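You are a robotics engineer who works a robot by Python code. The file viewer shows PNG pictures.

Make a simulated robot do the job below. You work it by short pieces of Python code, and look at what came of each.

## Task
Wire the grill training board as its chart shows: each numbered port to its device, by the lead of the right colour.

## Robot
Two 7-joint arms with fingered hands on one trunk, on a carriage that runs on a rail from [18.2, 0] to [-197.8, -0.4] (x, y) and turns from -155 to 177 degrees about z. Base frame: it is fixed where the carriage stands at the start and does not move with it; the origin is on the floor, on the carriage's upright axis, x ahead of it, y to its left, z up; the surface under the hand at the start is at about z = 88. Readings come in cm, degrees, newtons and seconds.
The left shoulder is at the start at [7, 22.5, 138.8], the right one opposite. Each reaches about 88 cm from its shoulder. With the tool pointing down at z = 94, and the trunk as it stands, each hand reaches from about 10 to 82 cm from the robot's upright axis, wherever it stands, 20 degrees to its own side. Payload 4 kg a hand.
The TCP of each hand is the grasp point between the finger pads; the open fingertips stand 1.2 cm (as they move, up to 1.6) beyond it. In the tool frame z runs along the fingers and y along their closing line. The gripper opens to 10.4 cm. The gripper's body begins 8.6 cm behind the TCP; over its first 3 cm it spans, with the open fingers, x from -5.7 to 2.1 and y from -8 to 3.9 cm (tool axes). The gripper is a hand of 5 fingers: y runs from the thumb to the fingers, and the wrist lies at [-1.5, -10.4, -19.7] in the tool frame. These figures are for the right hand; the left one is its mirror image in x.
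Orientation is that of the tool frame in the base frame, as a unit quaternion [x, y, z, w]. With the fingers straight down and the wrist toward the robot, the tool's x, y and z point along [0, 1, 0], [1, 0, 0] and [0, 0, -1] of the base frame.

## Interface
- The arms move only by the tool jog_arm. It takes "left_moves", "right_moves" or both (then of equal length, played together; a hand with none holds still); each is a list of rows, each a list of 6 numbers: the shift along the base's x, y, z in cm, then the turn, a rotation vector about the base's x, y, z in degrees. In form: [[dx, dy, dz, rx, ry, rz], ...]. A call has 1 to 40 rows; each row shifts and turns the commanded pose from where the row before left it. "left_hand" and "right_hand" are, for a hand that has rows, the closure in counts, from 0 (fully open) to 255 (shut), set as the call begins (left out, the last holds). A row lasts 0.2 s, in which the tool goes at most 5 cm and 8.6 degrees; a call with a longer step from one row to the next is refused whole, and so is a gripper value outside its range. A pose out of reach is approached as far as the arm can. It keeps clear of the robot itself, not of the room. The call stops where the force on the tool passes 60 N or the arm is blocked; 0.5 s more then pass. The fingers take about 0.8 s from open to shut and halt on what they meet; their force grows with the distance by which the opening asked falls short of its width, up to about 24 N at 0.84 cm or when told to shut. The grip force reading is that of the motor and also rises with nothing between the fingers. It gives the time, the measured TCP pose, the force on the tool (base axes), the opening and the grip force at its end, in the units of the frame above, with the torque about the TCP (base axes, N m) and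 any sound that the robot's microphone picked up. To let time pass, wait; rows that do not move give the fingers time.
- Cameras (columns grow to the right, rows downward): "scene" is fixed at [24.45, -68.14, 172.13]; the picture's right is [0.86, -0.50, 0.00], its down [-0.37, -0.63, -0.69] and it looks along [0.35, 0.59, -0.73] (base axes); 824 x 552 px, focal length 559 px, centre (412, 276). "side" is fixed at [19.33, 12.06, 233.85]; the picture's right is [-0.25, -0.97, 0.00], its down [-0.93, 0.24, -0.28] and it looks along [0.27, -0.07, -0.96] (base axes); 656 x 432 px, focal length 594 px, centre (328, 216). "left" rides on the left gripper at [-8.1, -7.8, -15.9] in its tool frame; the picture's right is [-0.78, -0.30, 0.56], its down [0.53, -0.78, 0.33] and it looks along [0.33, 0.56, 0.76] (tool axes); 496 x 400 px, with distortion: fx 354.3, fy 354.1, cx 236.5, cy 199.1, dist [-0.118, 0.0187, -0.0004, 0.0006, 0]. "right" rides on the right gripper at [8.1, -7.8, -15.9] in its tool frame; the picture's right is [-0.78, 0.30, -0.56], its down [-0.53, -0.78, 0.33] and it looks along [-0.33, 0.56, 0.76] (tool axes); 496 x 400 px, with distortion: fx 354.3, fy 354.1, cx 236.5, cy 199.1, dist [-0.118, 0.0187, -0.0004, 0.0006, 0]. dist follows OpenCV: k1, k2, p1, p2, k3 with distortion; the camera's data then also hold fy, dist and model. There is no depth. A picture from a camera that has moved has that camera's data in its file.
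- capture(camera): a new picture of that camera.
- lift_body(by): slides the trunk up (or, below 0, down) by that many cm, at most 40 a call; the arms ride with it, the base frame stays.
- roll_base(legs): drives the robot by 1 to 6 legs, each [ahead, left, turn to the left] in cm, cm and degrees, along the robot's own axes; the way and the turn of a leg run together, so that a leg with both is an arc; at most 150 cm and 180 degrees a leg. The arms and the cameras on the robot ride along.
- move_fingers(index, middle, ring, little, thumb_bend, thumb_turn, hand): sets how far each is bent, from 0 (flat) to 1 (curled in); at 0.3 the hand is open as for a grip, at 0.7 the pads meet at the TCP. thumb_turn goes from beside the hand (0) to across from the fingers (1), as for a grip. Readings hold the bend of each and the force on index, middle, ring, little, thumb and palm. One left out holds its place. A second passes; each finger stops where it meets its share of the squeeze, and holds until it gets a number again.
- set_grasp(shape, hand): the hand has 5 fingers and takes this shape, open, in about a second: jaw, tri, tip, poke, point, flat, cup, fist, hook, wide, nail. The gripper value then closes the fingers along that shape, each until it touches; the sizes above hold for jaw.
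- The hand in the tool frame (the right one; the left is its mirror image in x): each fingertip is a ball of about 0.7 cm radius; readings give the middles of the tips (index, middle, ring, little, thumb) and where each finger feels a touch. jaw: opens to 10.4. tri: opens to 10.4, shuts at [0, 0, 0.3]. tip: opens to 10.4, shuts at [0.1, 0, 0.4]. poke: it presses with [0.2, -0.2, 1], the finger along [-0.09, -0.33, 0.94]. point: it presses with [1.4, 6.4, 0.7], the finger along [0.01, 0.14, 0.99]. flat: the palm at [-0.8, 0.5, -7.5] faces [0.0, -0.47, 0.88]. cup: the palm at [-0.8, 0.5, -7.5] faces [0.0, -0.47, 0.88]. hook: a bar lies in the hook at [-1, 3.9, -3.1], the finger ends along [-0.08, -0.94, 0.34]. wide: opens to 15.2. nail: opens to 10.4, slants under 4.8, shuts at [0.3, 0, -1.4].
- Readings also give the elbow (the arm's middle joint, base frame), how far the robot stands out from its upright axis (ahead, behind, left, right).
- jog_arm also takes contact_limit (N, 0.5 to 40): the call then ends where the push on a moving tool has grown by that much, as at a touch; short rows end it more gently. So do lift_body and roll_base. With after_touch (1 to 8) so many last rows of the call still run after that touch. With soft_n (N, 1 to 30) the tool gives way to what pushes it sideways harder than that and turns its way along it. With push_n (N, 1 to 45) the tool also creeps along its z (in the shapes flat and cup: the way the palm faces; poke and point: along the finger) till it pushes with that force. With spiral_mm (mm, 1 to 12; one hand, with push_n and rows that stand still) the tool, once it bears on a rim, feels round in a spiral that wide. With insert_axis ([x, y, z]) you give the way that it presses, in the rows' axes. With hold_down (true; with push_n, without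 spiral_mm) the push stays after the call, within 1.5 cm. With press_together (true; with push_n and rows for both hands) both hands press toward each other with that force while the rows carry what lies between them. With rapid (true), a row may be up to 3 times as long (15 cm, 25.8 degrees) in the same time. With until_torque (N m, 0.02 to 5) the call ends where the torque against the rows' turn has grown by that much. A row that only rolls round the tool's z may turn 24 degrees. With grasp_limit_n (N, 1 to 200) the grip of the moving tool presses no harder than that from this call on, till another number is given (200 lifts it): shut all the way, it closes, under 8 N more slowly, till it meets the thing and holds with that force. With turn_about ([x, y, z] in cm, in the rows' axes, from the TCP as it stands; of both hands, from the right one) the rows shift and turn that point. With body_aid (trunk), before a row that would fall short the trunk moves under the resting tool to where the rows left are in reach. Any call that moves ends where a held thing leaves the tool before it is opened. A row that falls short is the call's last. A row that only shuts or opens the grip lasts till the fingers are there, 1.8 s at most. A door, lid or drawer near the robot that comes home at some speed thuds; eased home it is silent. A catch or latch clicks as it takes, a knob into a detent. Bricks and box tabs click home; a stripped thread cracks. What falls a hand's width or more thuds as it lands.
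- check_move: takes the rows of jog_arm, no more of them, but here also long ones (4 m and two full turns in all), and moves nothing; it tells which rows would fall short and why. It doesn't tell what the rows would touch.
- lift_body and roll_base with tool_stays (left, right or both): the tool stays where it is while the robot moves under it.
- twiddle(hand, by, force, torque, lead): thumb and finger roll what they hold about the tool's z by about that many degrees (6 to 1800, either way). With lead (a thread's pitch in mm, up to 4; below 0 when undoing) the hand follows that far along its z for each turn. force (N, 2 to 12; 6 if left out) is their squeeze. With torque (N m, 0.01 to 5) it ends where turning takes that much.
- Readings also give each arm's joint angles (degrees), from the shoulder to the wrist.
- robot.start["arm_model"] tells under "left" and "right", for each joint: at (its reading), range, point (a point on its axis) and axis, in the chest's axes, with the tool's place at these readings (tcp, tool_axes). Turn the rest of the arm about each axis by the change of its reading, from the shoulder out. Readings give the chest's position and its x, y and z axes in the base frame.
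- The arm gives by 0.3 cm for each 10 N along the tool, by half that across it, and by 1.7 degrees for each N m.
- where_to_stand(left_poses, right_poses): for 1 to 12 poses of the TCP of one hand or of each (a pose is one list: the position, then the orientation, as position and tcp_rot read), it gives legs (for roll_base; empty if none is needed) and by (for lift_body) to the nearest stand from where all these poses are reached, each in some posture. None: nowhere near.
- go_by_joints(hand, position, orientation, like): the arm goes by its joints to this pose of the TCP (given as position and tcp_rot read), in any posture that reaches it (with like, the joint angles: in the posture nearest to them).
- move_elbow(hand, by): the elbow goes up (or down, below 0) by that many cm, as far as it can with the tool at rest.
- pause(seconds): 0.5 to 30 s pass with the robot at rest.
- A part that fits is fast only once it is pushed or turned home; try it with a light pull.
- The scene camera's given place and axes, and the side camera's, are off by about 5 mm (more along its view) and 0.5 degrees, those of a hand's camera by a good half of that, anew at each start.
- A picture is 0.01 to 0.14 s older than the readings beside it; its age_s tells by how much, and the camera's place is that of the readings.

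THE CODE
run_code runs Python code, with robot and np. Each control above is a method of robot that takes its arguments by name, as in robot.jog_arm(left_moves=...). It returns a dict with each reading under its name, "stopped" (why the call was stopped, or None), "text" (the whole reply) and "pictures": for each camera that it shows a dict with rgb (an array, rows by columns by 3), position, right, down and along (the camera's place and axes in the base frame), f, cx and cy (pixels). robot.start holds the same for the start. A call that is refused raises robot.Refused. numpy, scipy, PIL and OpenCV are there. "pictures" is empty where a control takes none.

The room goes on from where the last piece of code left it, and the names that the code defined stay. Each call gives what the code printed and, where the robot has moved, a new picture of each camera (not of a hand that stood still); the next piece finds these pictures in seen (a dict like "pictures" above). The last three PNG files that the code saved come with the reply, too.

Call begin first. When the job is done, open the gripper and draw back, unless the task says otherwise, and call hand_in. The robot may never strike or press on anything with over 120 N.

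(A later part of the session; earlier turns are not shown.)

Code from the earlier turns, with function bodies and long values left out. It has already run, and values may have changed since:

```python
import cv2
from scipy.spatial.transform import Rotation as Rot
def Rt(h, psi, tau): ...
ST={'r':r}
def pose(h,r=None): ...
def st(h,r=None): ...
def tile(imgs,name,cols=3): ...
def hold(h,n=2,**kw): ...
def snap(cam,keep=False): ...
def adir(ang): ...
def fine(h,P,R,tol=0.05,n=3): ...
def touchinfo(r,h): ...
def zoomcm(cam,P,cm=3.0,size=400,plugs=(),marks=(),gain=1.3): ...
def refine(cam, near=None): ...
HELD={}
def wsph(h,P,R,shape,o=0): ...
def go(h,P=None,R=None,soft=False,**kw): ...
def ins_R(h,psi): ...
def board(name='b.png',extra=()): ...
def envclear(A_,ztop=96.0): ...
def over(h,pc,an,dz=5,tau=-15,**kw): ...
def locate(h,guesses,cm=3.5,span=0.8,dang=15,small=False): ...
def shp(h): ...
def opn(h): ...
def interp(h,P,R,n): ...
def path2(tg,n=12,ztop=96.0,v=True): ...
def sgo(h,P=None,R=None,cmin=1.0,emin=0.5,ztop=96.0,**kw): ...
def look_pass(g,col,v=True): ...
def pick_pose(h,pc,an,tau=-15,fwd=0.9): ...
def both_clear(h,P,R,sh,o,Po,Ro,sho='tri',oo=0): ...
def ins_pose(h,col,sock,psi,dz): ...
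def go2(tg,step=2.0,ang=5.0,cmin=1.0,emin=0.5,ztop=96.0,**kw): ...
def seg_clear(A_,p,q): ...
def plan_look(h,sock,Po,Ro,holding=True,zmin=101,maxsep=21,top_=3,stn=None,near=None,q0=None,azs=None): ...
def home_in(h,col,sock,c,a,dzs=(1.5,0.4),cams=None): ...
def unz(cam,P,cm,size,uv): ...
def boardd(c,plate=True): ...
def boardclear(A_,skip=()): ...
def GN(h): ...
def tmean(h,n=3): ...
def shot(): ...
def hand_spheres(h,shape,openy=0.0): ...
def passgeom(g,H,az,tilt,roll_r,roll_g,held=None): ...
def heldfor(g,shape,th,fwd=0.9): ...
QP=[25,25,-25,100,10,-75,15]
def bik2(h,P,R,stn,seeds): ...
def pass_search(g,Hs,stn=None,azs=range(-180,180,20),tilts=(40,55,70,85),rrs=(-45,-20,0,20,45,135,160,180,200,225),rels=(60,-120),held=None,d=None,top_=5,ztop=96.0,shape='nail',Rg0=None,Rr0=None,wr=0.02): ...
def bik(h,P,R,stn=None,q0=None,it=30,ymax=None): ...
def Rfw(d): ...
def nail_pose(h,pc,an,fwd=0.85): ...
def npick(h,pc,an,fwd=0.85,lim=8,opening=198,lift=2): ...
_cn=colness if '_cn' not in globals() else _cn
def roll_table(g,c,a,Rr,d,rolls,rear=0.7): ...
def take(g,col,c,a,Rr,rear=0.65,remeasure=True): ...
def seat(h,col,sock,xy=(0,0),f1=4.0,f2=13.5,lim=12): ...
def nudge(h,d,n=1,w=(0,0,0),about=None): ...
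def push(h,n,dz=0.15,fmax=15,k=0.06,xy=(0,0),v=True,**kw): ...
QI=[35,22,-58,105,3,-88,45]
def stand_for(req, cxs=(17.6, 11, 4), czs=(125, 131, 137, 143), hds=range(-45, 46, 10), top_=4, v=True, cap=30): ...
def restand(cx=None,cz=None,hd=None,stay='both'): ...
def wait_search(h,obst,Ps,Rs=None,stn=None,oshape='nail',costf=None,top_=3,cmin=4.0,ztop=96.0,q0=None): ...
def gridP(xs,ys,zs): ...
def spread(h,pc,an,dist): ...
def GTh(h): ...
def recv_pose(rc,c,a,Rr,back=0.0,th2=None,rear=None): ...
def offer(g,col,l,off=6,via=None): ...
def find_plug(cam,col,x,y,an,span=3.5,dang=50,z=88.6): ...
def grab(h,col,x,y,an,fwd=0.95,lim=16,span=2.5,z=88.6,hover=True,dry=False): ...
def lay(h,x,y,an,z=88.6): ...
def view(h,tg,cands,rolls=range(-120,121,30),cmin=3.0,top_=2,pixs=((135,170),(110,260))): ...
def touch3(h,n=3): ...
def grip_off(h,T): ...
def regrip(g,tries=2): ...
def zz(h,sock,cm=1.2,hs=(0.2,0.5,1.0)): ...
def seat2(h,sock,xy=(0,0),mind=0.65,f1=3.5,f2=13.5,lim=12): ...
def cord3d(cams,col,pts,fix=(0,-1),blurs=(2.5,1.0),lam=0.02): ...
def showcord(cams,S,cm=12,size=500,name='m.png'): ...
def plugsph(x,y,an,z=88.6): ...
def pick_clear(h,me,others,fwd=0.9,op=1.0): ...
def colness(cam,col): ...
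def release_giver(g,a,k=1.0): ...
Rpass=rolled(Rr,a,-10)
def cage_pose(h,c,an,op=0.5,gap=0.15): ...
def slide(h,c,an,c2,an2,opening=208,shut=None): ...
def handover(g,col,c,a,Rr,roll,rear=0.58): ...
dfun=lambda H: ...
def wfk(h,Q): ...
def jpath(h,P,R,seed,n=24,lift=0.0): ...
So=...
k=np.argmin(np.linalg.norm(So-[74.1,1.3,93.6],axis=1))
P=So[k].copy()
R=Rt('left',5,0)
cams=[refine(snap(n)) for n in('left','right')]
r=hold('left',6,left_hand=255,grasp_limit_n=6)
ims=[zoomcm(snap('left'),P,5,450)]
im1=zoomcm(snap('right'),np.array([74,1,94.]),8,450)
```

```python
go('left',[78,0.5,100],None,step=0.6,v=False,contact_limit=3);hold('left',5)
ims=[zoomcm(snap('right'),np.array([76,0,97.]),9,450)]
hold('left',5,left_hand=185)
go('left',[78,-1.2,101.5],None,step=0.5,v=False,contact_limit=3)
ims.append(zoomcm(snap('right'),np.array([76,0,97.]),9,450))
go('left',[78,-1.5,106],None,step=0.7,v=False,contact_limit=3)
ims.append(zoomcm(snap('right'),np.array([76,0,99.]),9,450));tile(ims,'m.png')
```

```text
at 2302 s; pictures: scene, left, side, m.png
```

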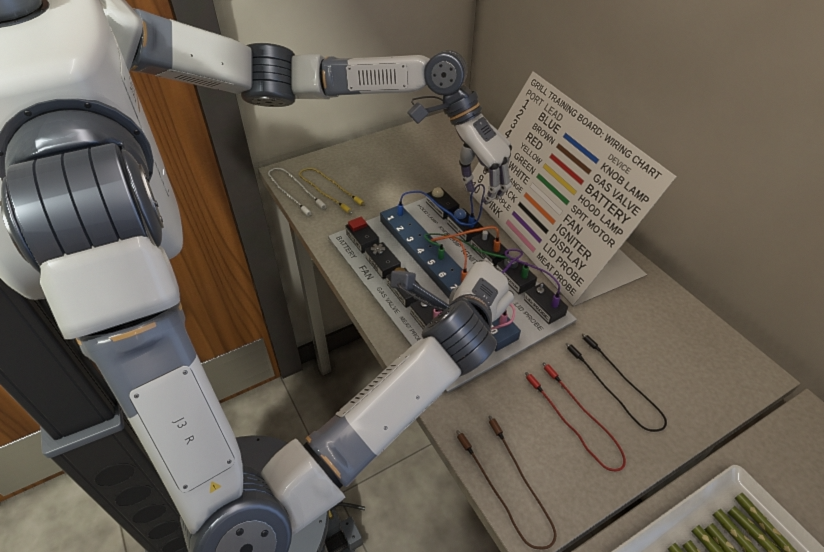

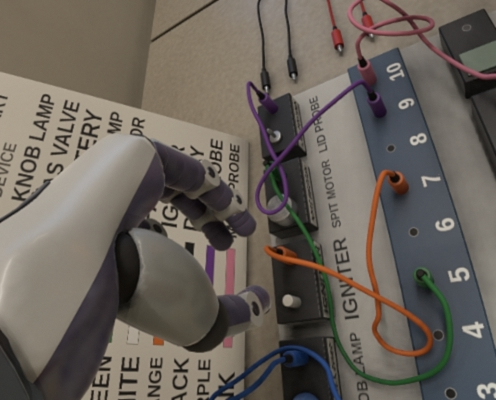

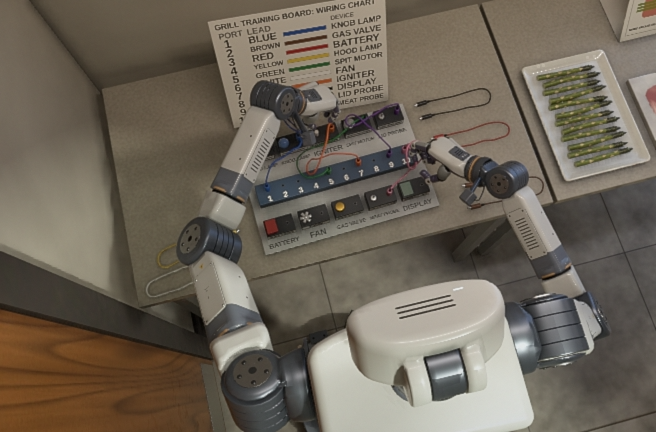

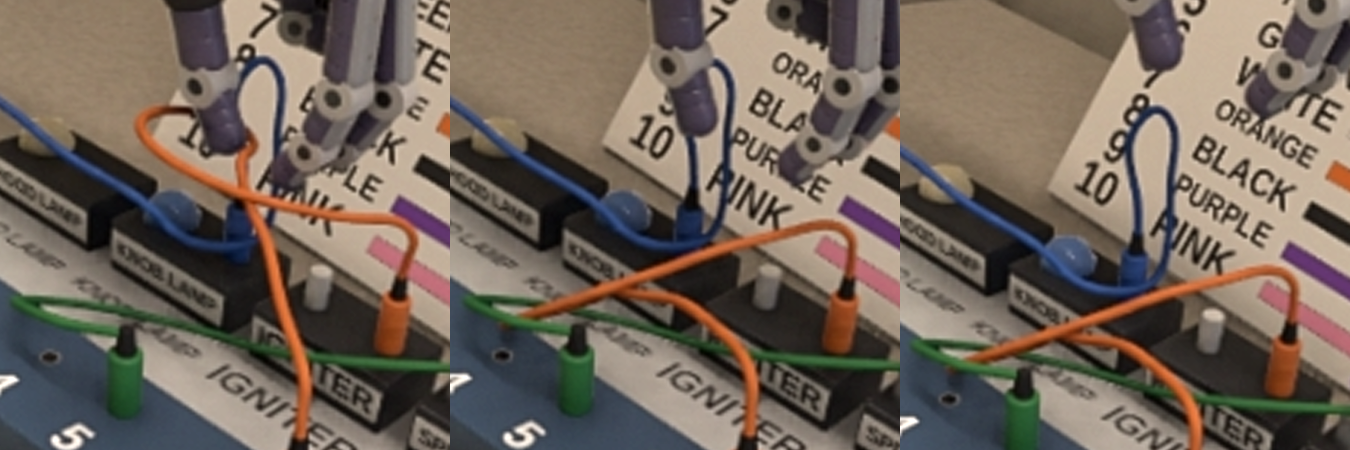

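```python
R=Rt('left',0,0)
for Q in ([66.3,2.8,93.25],[73.3,2.8,93.25],[74.4,2.8,91.4]): print(boardclear(wsph('left',np.array(Q,float),R,'tri',-0.3)))
sgo('left',[66.3,2.8,103],R,v=False,left_hand=255)
go('left',[66.3,2.8,93.3],R,step=1.0,v=False,contact_limit=3)
ims=[zoomcm(snap('right'),np.array([72,2,94.]),8,450)]
for Q in ([70,2.8,93.3],[73.3,2.8,93.25]):
    r=go('left',Q,R,step=0.5,v=False,contact_limit=3,soft=True);print(pose('left')[0],touchinfo(hold('left',2),'left'))
    ims.append(zoomcm(snap('right'),np.array([72,2,94.]),8,450))
    if r['stopped']: break
tile(ims,'m.png')
```

```text
[('strip', 0.18), ('p5_p', 2.06)]
[('strip', 0.46), ('p5_p', 2.41)]
[('strip', 0.68), ('plate', 1.3)]
path: hands 15.7 (end 15.7) | left marg 26 ely 33 env [13.9  5.9 14.7 12.7]
[70.1   2.75 93.38] {'left_mean force': [-0.01, 0.14, -0.01], 'left_finger forces': [0.0, 0.1, 0.0, 0.0, 0.0, 0.1]}
[73.25  2.78 93.12] {'left_mean force': [-0.71, 0.29, 0.04], 'left_finger forces': [0.0, 0.0, 0.1, 0.0, 0.1, 0.1]}
at 2321 s; pictures: scene, left, side, m.png
```

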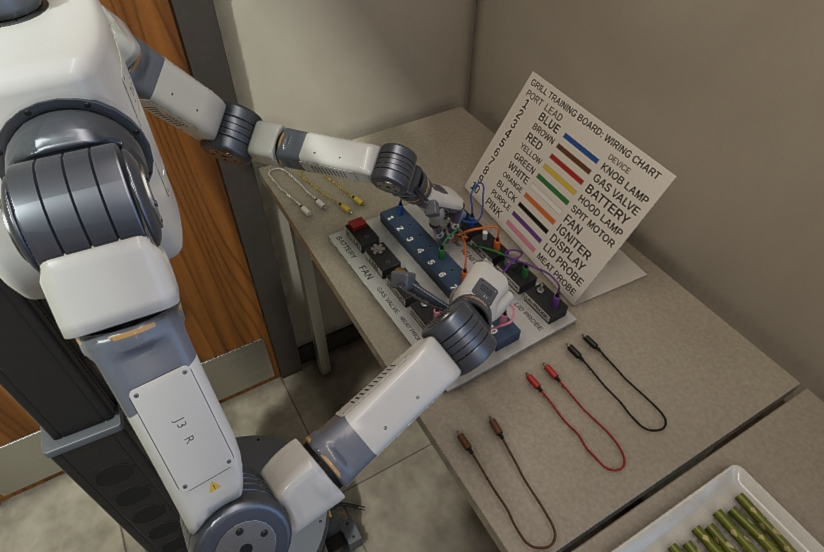

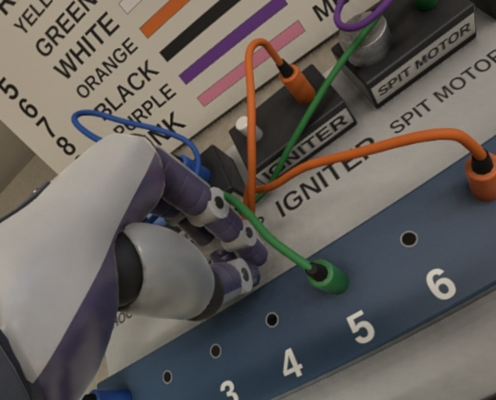

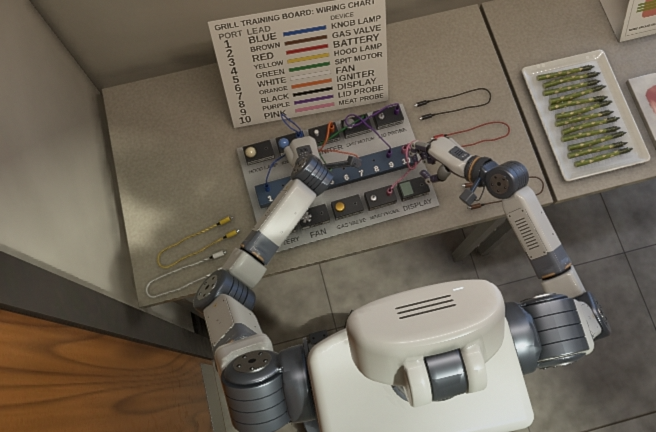

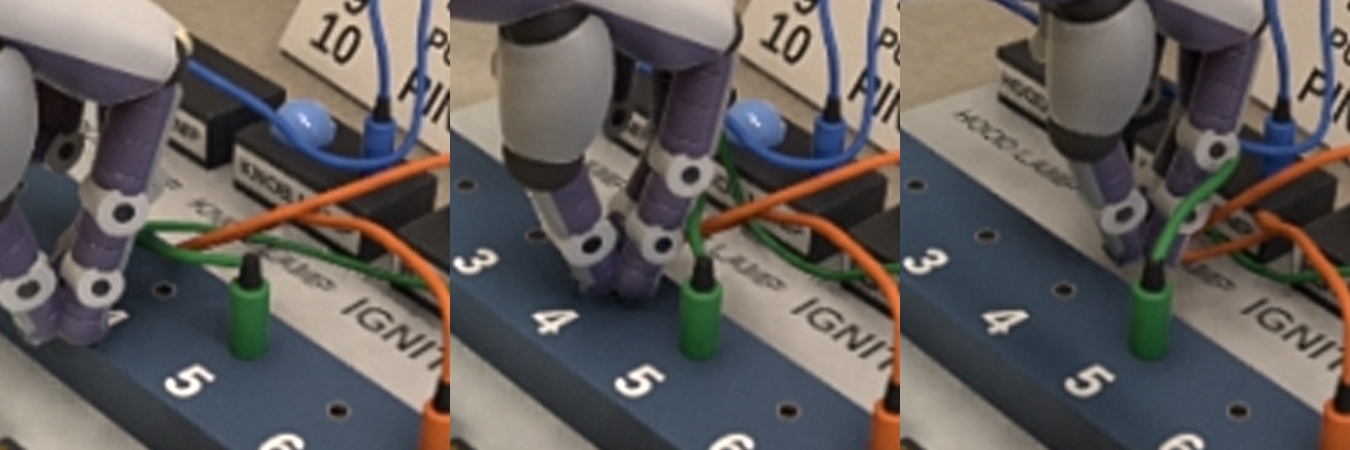

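```python
import inspect
st('left');st('right')
cr=snap('right');cl=snap('left')
board('b.png',[cv2.resize(cr['rgb'],(744,600)),cv2.resize(cl['rgb'],(744,600))])
```

```text
left p [73.26  2.78 93.16] z [ 0.  0. -1.] y [ 1.   -0.01  0.  ] F [0.8, -0.5, 0.8] w 0.01 gf 5.7 q [33.4, 14.3, -53.4, 80.0, 5.0, -67.8, 54.7] elb [41.16, 28.01, 113.96] stop: None
right p [ 62.03 -20.2  104.04] z [ 0.15  0.51 -0.85] y [0.89 0.31 0.34] F [0.6, -0.2, -1.5] w 2.32 gf 0.0 q [-1.3, 32.1, -6.9, 108.7, 68.3, -48.4, -13.2] elb [19.46, -40.83, 112.13] stop: None
at 2325 s; pictures: b.png
```

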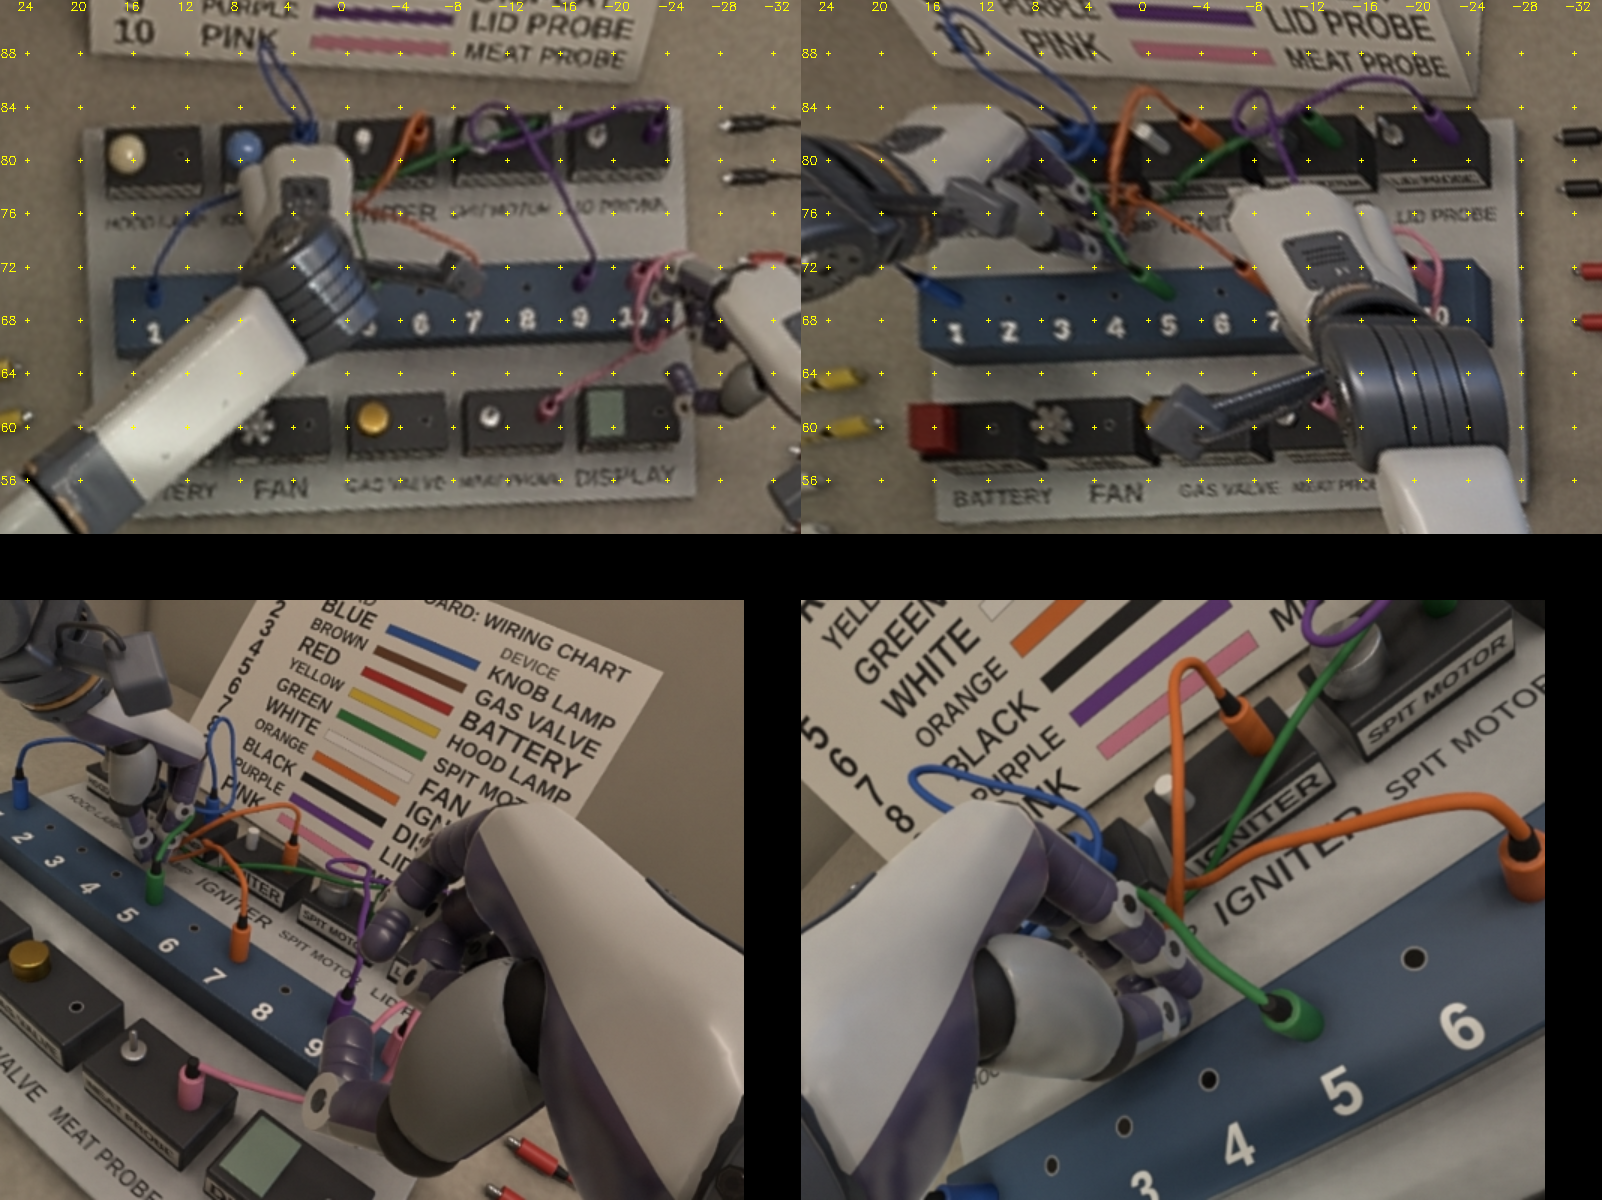

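```python
R0=pose('left')[1]
go('left',[74.4,2.8,92.8],R0,step=0.5,v=False,contact_limit=4,soft=True)
r=go('left',[74.4,2.8,91.5],R0,step=0.4,v=False,contact_limit=3,soft=True)
r=hold('left',2);print(pose('left')[0],touchinfo(r,'left'))
a1=zoomcm(snap('right'),np.array([72,2,92.]),7,500);a2=zoomcm(snap('left'),np.array([72,2,92.]),7,500)
go('left',[74.2,2.8,99],R0,step=1.0,v=False,contact_limit=4,soft=True)
go('left',[72,4,106],R0,step=1.5,v=False)
b1=zoomcm(snap('right'),np.array([72,2,92.]),7,500);b2=zoomcm(snap('left'),np.array([72,2,92.]),7,500)
tile([a1,a2,b1,b2],'m.png',2)
```

```text
[74.34  2.83 91.33] {'left_mean force': [-0.26, -0.01, 0.32], 'left_finger forces': [0.0, 0.0, 0.0, 0.1, 0.0, 0.1]}
at 2341 s; pictures: scene, left, side, m.png
```

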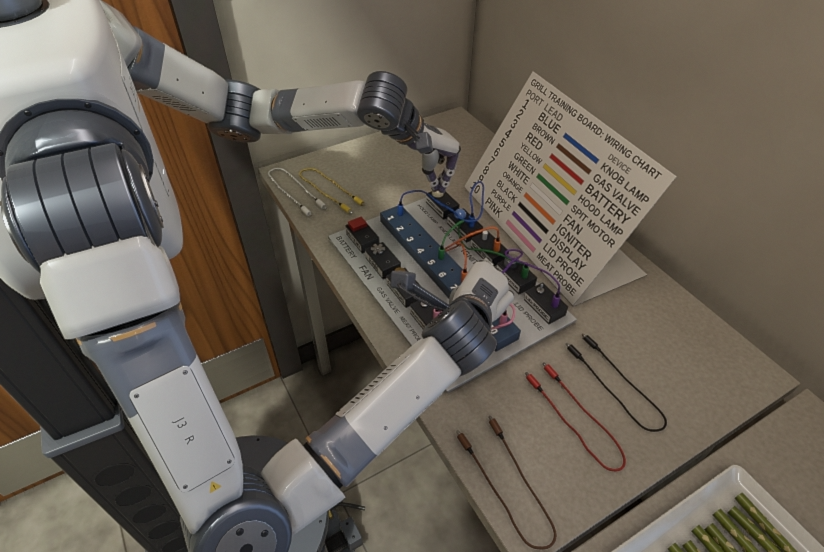

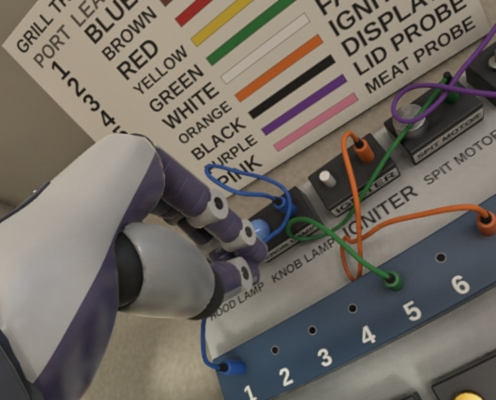

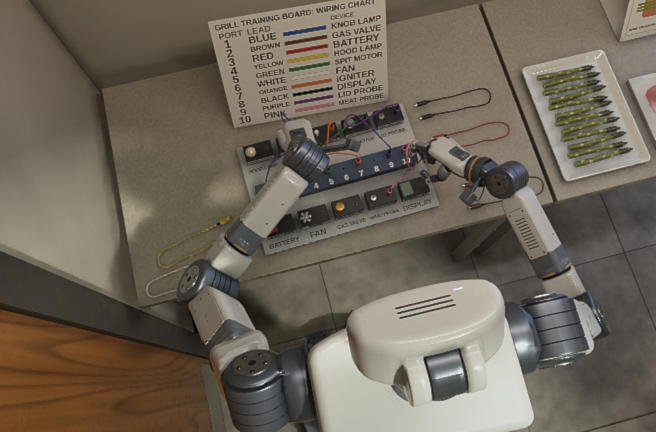

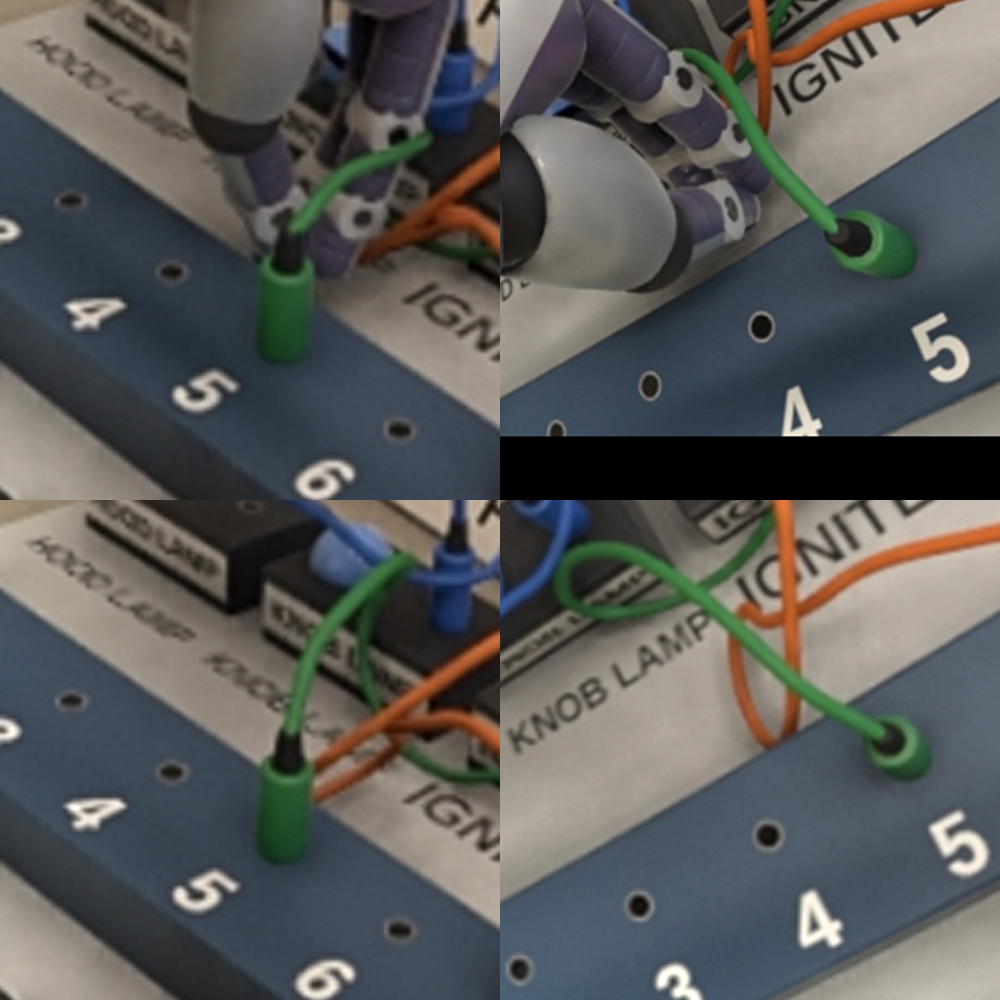

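```python
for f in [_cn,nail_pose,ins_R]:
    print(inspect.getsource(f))
go2({'left':([60,14,117],Rt('left',0,0)),'right':([60,-14,117],None)})
go2({'right':([60,-14,117],Rt('right',0,0))})
restand(cx=11,cz=142.5,hd=20)
go2({'left':([56,34,116],None),'right':([66,10,116],None)})
board()
```

```text
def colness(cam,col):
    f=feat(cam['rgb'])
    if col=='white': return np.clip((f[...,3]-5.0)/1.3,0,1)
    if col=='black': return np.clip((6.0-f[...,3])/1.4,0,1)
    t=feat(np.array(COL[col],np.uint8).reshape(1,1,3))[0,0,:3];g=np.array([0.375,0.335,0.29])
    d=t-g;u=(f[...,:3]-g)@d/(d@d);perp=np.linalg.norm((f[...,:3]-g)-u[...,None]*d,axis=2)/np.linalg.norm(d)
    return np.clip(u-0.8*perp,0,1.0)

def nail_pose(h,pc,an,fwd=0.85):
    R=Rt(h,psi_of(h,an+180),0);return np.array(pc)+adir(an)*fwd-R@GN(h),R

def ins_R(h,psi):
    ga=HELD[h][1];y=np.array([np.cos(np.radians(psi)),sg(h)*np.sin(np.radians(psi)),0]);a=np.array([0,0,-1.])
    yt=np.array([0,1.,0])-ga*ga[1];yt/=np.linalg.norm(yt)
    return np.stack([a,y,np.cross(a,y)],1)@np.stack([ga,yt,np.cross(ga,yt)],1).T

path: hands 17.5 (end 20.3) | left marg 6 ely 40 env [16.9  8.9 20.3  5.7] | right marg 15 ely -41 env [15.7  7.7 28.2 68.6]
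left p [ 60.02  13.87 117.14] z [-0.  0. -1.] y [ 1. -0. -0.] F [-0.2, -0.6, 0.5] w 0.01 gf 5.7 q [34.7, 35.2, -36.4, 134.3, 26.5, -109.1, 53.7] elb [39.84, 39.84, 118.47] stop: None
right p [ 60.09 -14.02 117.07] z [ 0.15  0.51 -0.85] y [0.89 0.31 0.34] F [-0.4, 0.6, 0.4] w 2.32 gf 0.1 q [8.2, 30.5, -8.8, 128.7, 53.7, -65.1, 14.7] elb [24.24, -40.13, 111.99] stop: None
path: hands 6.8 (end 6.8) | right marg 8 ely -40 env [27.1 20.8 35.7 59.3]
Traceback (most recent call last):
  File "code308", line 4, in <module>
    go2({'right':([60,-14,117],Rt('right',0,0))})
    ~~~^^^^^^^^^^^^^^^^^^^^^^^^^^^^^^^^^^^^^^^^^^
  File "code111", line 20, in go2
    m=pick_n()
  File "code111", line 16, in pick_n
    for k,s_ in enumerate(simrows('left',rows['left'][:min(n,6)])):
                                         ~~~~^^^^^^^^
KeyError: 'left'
at 2349 s; pictures: scene, right, left, side
```

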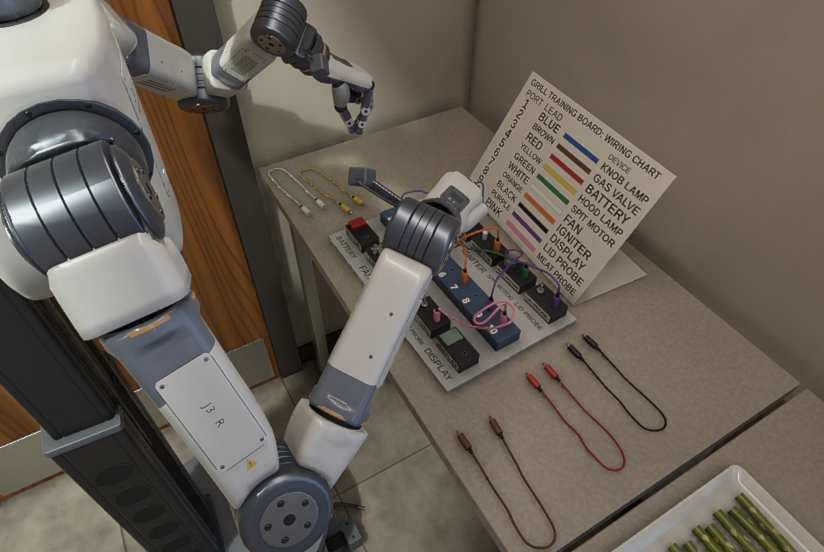

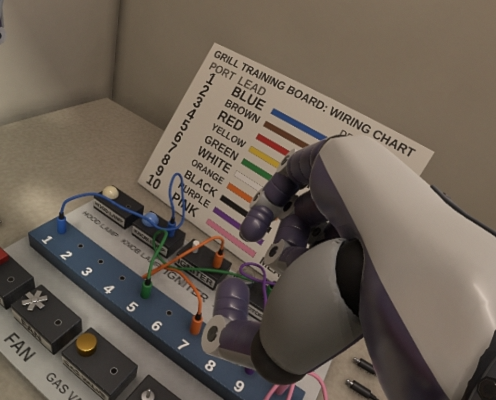

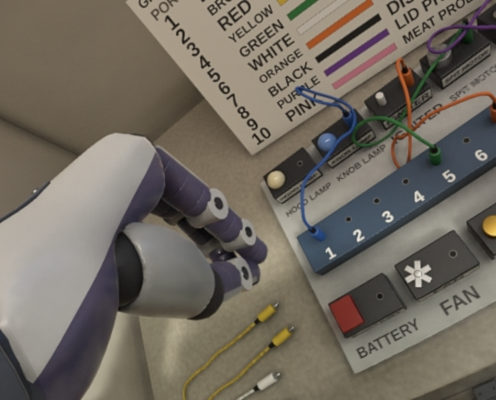

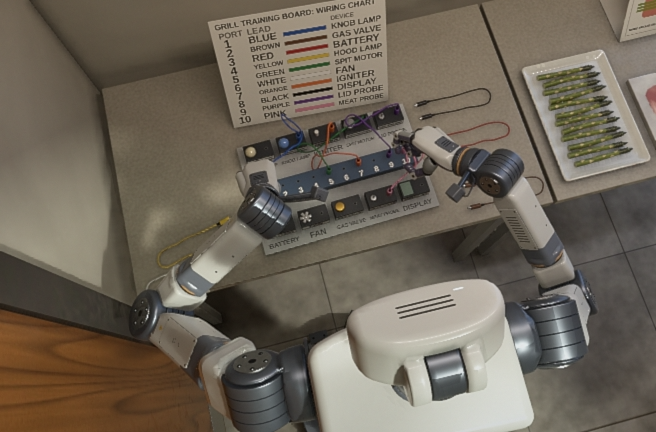

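```python
restand(cx=11,cz=142.5,hd=15)
YL=[(61.6,26.5,-78),(65.6,27.3,-78)];WH=[(53.2,30,-82),(57.2,30.6,-82)]
print(pick_clear('right',YL[0],[YL[1]]+WH))
print(pick_clear('right',YL[0],[(70,28,-80)]+WH))
print(pick_clear('right',(70,28,-80),[YL[0]]+WH))
P1,R1=cage_pose('left',YL[1],-78);P2,R2=cage_pose('left',(71,28),-82)
print(P1,R1.round(2))
stand_for([('left',P1,R1),('left',P2,R2)],cxs=(17.6,11,4,-2),czs=(131,137,143),hds=range(5,41,5))
Pn,Rn_=nail_pose('right',[61.6,26.5,88.6],-78)
stand_for([('left',P1,R1),('left',P2,R2),('right',Pn,Rn_)],cxs=(17.6,11,6,0),czs=(131,135,139,143),hds=range(5,41,4))
```

```text
stand [ 10.8 142.3  15. ] elbows [32.8, 34.71, 117.71] [22.37, -41.21, 115.7]
([np.float64(-0.4), np.float64(3.88), np.float64(2.58)], [('plate', 2.62), ('bat_f', 3.2)])
([np.float64(3.51), np.float64(3.88), np.float64(2.58)], [('plate', 2.62), ('bat_f', 3.2)])
([np.float64(2.51), np.float64(11.02), np.float64(7.26)], [('plate', 3.29), ('strip', 4.94)])
[65.65 27.06 89.25] [[-0.21  0.98  0.  ]
 [ 0.98  0.21 -0.  ]
 [-0.    0.   -1.  ]]
[ 11. 143.  15.] [44. 40.]
[ 11. 137.  15.] [44. 42.]
[ 11. 143.  10.] [47. 46.]
[ 17.6 143.   15. ] [47. 45.]
[ 11. 135.  25.] [36. 31. 30.]
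[ 11. 131.  25.] [36. 33. 31.]
[ 17.6 139.   29. ] [38. 34. 31.]
[ 17.6 139.   33. ] [35. 29. 32.]
at 2360 s; pictures: scene, side
```

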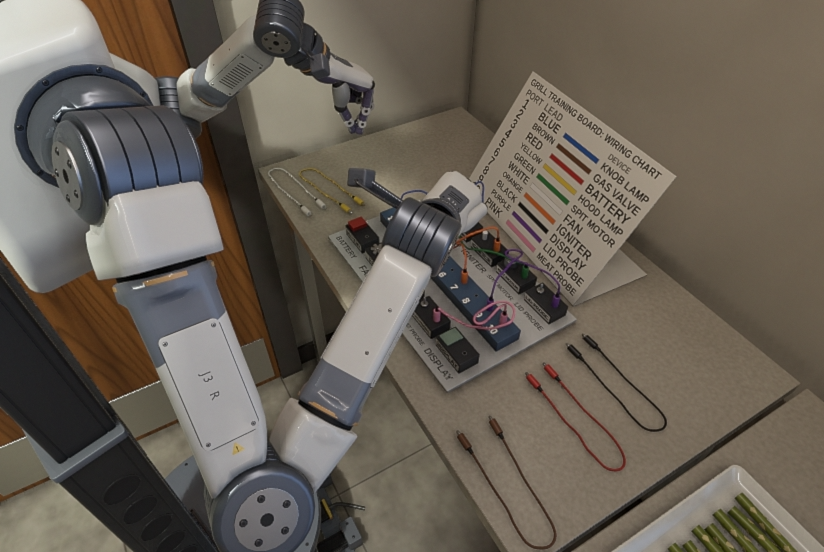

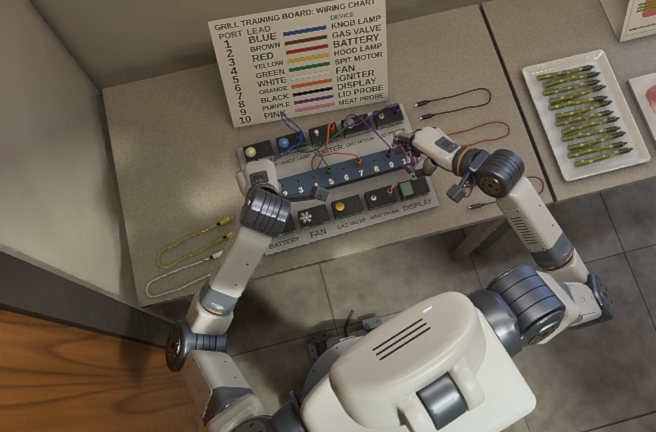

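```python
go2({'left':(P1+[0,0,8],R1),'right':([64,-8,116],None)},left_hand=208)
cam=snap('left');ims=[];F={}
for k,(col,q) in enumerate([('yellow',YL[0]),('yellow',YL[1]),('white',WH[0]),('white',WH[1])]):
    try:
        c,an,sc=find_plug(cam,col,*q,span=1.5,dang=20);F[k]=(c,an);print(col,c,round(an,1),round(sc))
        ims.append(zoomcm(cam,c,4,400,[(c,adir(an),False)]))
    except Exception as e: print(e)
ims.append(cv2.cvtColor((colness(cam,'yellow')*255).astype(np.uint8),cv2.COLOR_GRAY2RGB))
ims.append(cv2.cvtColor((colness(cam,'white')*255).astype(np.uint8),cv2.COLOR_GRAY2RGB))
tile(ims,'m.png')
```

```text
path: hands 20.4 (end 23.1) | left marg 13 ely 39 env [ 8.2  6.  22.4  6.9] | right marg 10 ely -37 env [27.7 19.7 32.3 62.8]
left p [65.53 27.02 97.24] z [ 0.  0. -1.] y [0.98 0.2  0.  ] F [-0.2, -0.1, 0.2] w 1.76 gf 0.1 q [29.3, 21.3, -43.6, 88.4, 12.1, -66.8, 39.7] elb [25.34, 38.54, 114.81] stop: None
right p [ 64.09  -7.99 115.95] z [ 0.15  0.52 -0.84] y [0.88 0.32 0.35] F [0.8, 0.1, 0.7] w 2.32 gf 0.2 q [-3.7, 31.5, 4.7, 128.4, 47.7, -59.1, 17.9] elb [28.44, -37.04, 113.32] stop: None
yellow [61.55 25.99 88.6 ] -76.9 267
yellow [65.35 26.89 88.6 ] -77.5 256
white [54.3  30.61 88.6 ] -183.4 62
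white [59.61 31.36 88.6 ] -85.9 122
at 2367 s; pictures: scene, right, left, side, m.png
```

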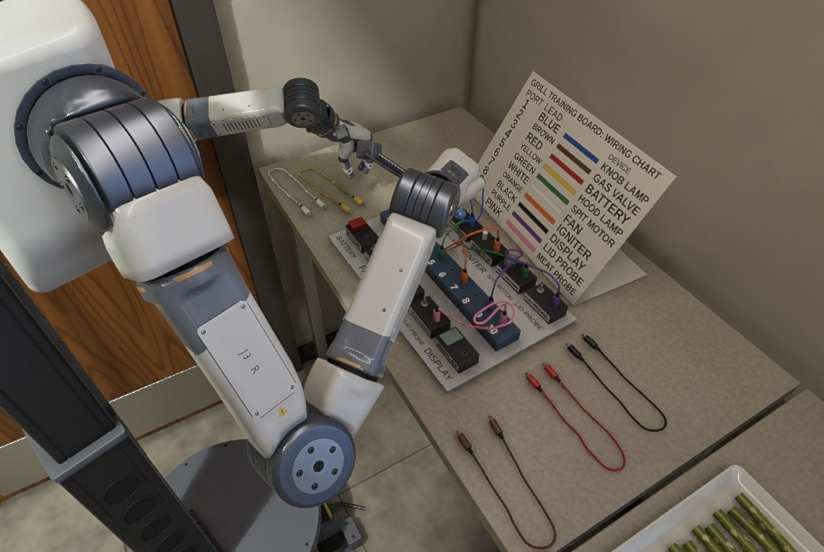

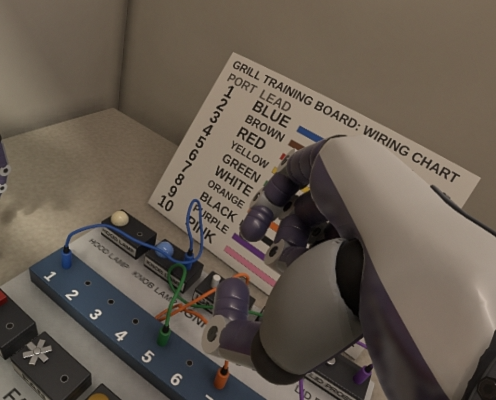

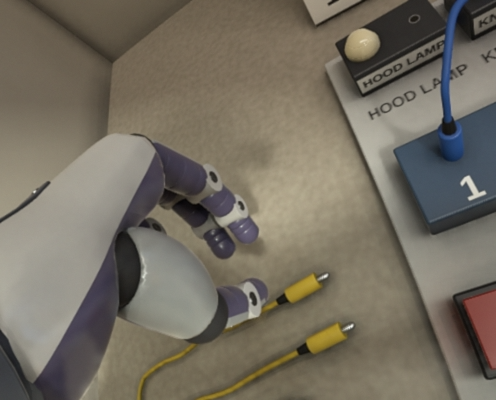

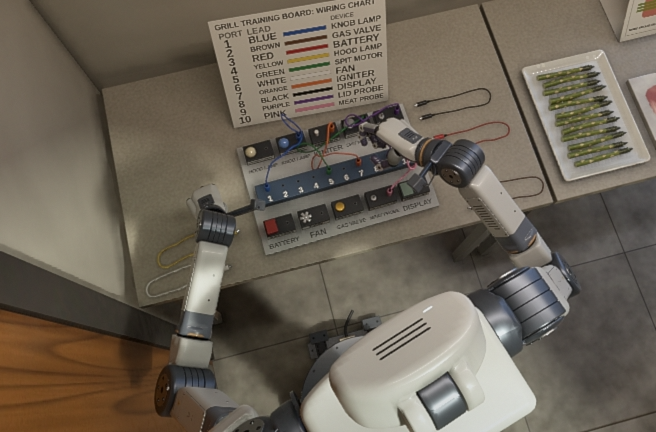

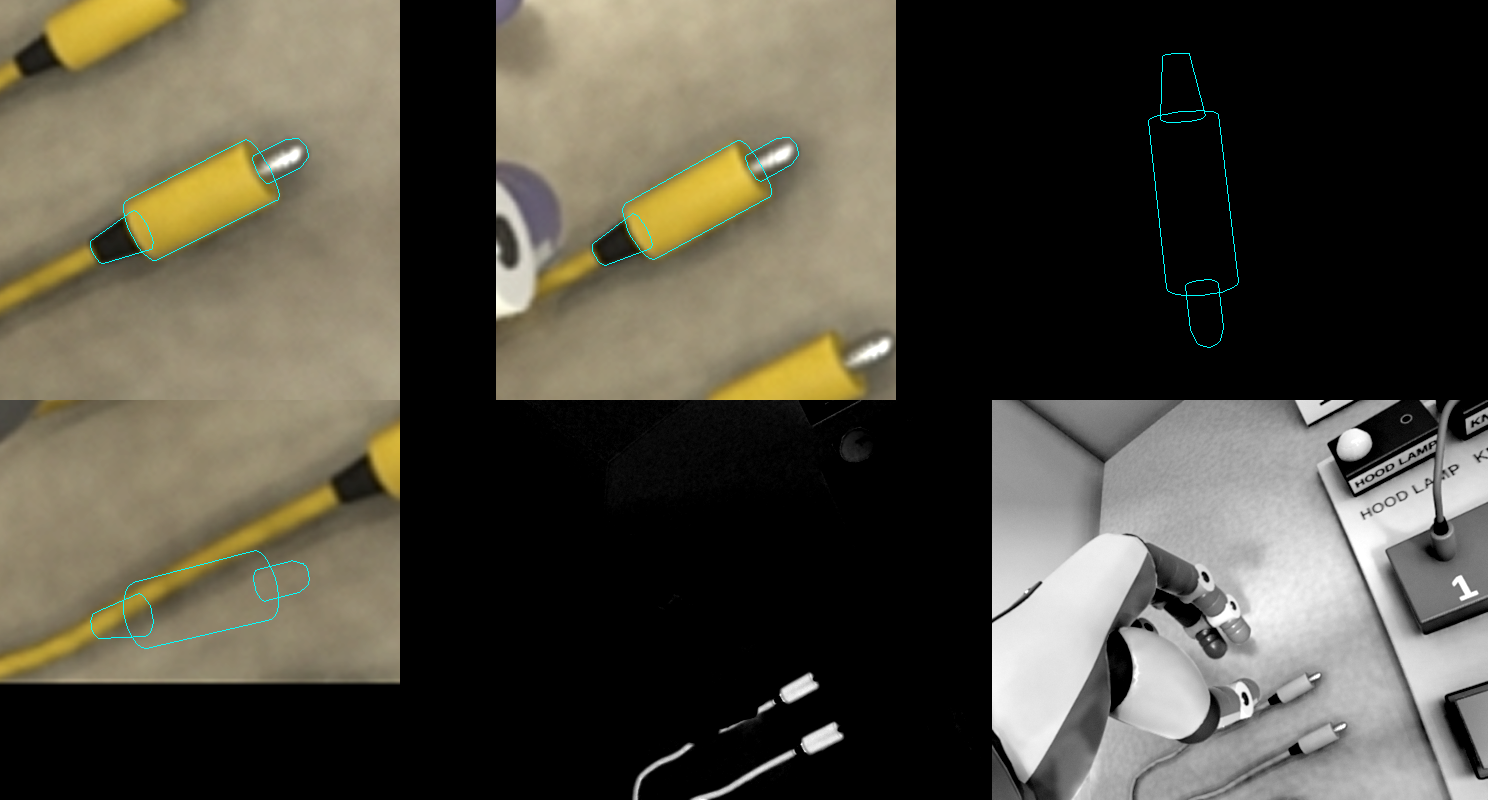

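```python
c2,an2=F[1]
im=slide('left',c2,an2,[70.6,28.5,88.6],-76,shut=230)
cam=snap('left');c,an,sc=find_plug(cam,'yellow',70.6,28.5,-76,span=2);print(c,an,sc);Y2=(c,an)
tile([im,zoomcm(cam,c,5,400,[(c,adir(an),False)])],'m.png')
```

```text
path: hands 23.2 (end 23.9) | left marg 42 ely 38 env [ 3.7  6.4 20.1  7.2]
down [-0.09  0.08 -0.01] {'left_mean force': [-0.32, 0.11, 0.6], 'left_finger forces': [0.0, 0.0, 0.0, 0.0, 0.6, 0.0], 'left_touch': [None, None, None, None, [-0.32, -2.11, 1.17]]}
caged 1.14 {'left_mean force': [-0.16, 0.02, 0.55], 'left_finger forces': [1.8, 1.9, 0.0, 0.1, 3.6, 0.0], 'left_touch': [[-0.9, 0.69, 0.5], [0.85, 0.58, 0.52], None, None, [-0.12, -0.49, 0.4]]}
slid [-0.15 -0.08 -0.01] {'left_mean force': [-0.29, -0.01, 2.56], 'left_finger forces': [1.3, 1.2, 0.1, 0.0, 4.0, 0.0], 'left_touch': [[-0.86, 0.67, 0.47], [0.81, 0.49, 0.47], None, None, [-0.09, -0.83, 0.56]]}
[70.53 28.51 88.6 ] -66.14562699621612 264.9088134765625
at 2383 s; pictures: scene, left, side, m.png
```

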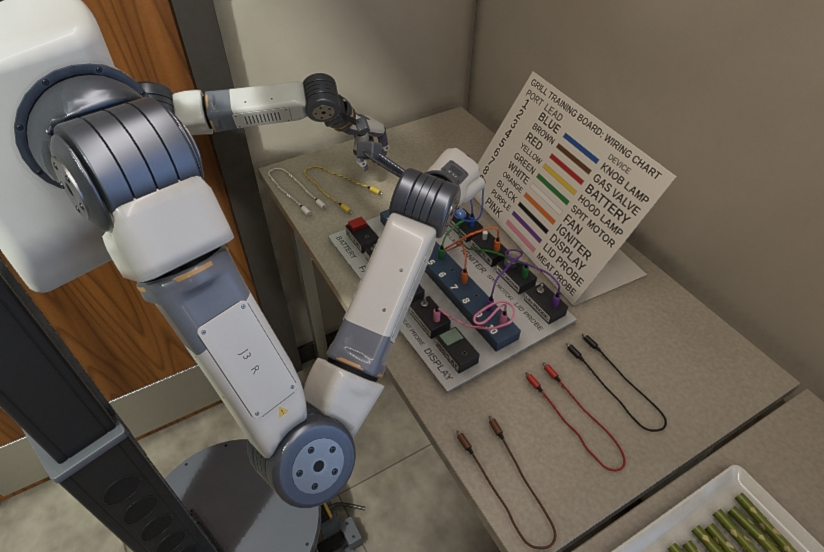

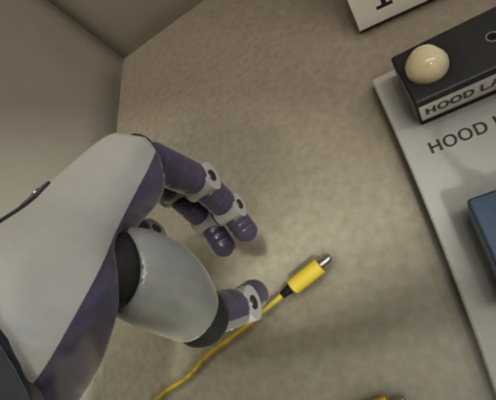

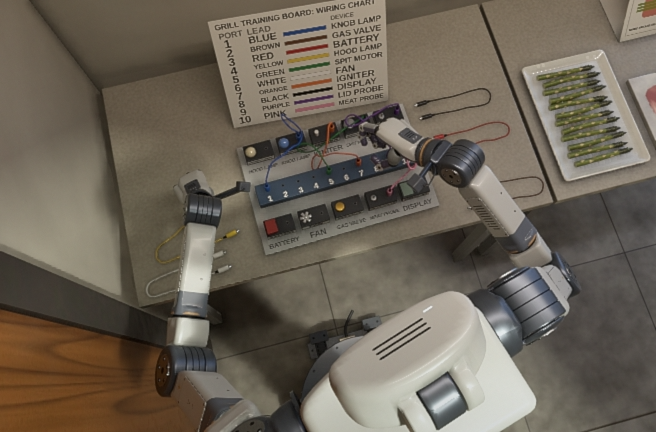

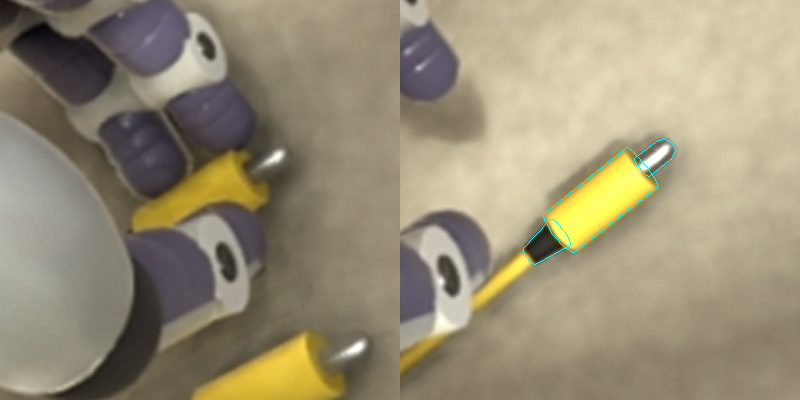

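```python
HELD['right']=(np.array([1.2,-0.6,-1.2]),np.array([-1.,0,0]))
l=(np.array([62.5,30,95.5]),-62,50,30,157)
a,Pg,Rg,Pr,Rr=passgeom('right',*l);print(Pg,Pr,np.degrees(Rot.from_matrix(Rr@Rpass.T).magnitude()))
Pn,Rn_=nail_pose('right',[61.55,26,88.6],-77)
Pn2,Rn2=nail_pose('right',[68,29,88.6],-70)
stand_for([('right',Pn,Rn_),('right',Pn2,Rn2),('right',Pg,Rg,QP),('left',Pr,Rr),('left',Pr-11*Rr[:,2],Rr),('left',np.array([69.5,39,108]),Rpass)],cxs=(11,9,7,4),czs=(131,135,139),hds=range(25,41,4))
go2({'left':([68,32,106],None),'right':([64,4,114],None)})
restand(cx=7,cz=139,hd=27)
```

```text
[62.6  29.99 93.7 ] [62.09 30.56 96.03] 11.267123247968948
[ 11. 135.  33.] [33. 36. 30. 40. 40. 29.]
[ 11. 139.  33.] [37. 34. 29. 40. 42. 30.]
[  9. 139.  33.] [37. 34. 29. 38. 40. 29.]
[ 11. 131.  33.] [28. 38. 30. 39. 37. 28.]
path: hands 15.9 (end 15.9) | left marg 37 ely 38 env [ 6.9  8.6 18.6  7. ] | right marg 16 ely -28 env [24.2 17.7 31.3 50.8]
left p [ 67.99  32.09 106.12] z [ 0.   -0.01 -1.  ] y [0.97 0.25 0.  ] F [0.5, 0.5, -0.4] w 2.22 gf 0.1 q [32.0, 17.1, -27.3, 91.3, 13.5, -78.7, 26.4] elb [27.59, 37.48, 115.36] stop: None
right p [ 63.9    4.02 113.95] z [ 0.14  0.52 -0.84] y [0.88 0.32 0.35] F [-1.4, -0.5, -0.1] w 2.32 gf 0.1 q [5.4, 16.8, -13.3, 124.6, 24.7, -62.0, 24.5] elb [30.6, -27.41, 110.14] stop: None
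stand [  7.3 139.2  26.9] elbows [27.07, 33.95, 117.3] [32.88, -28.5, 108.55]
at 2394 s; pictures: scene, right, left, side
```

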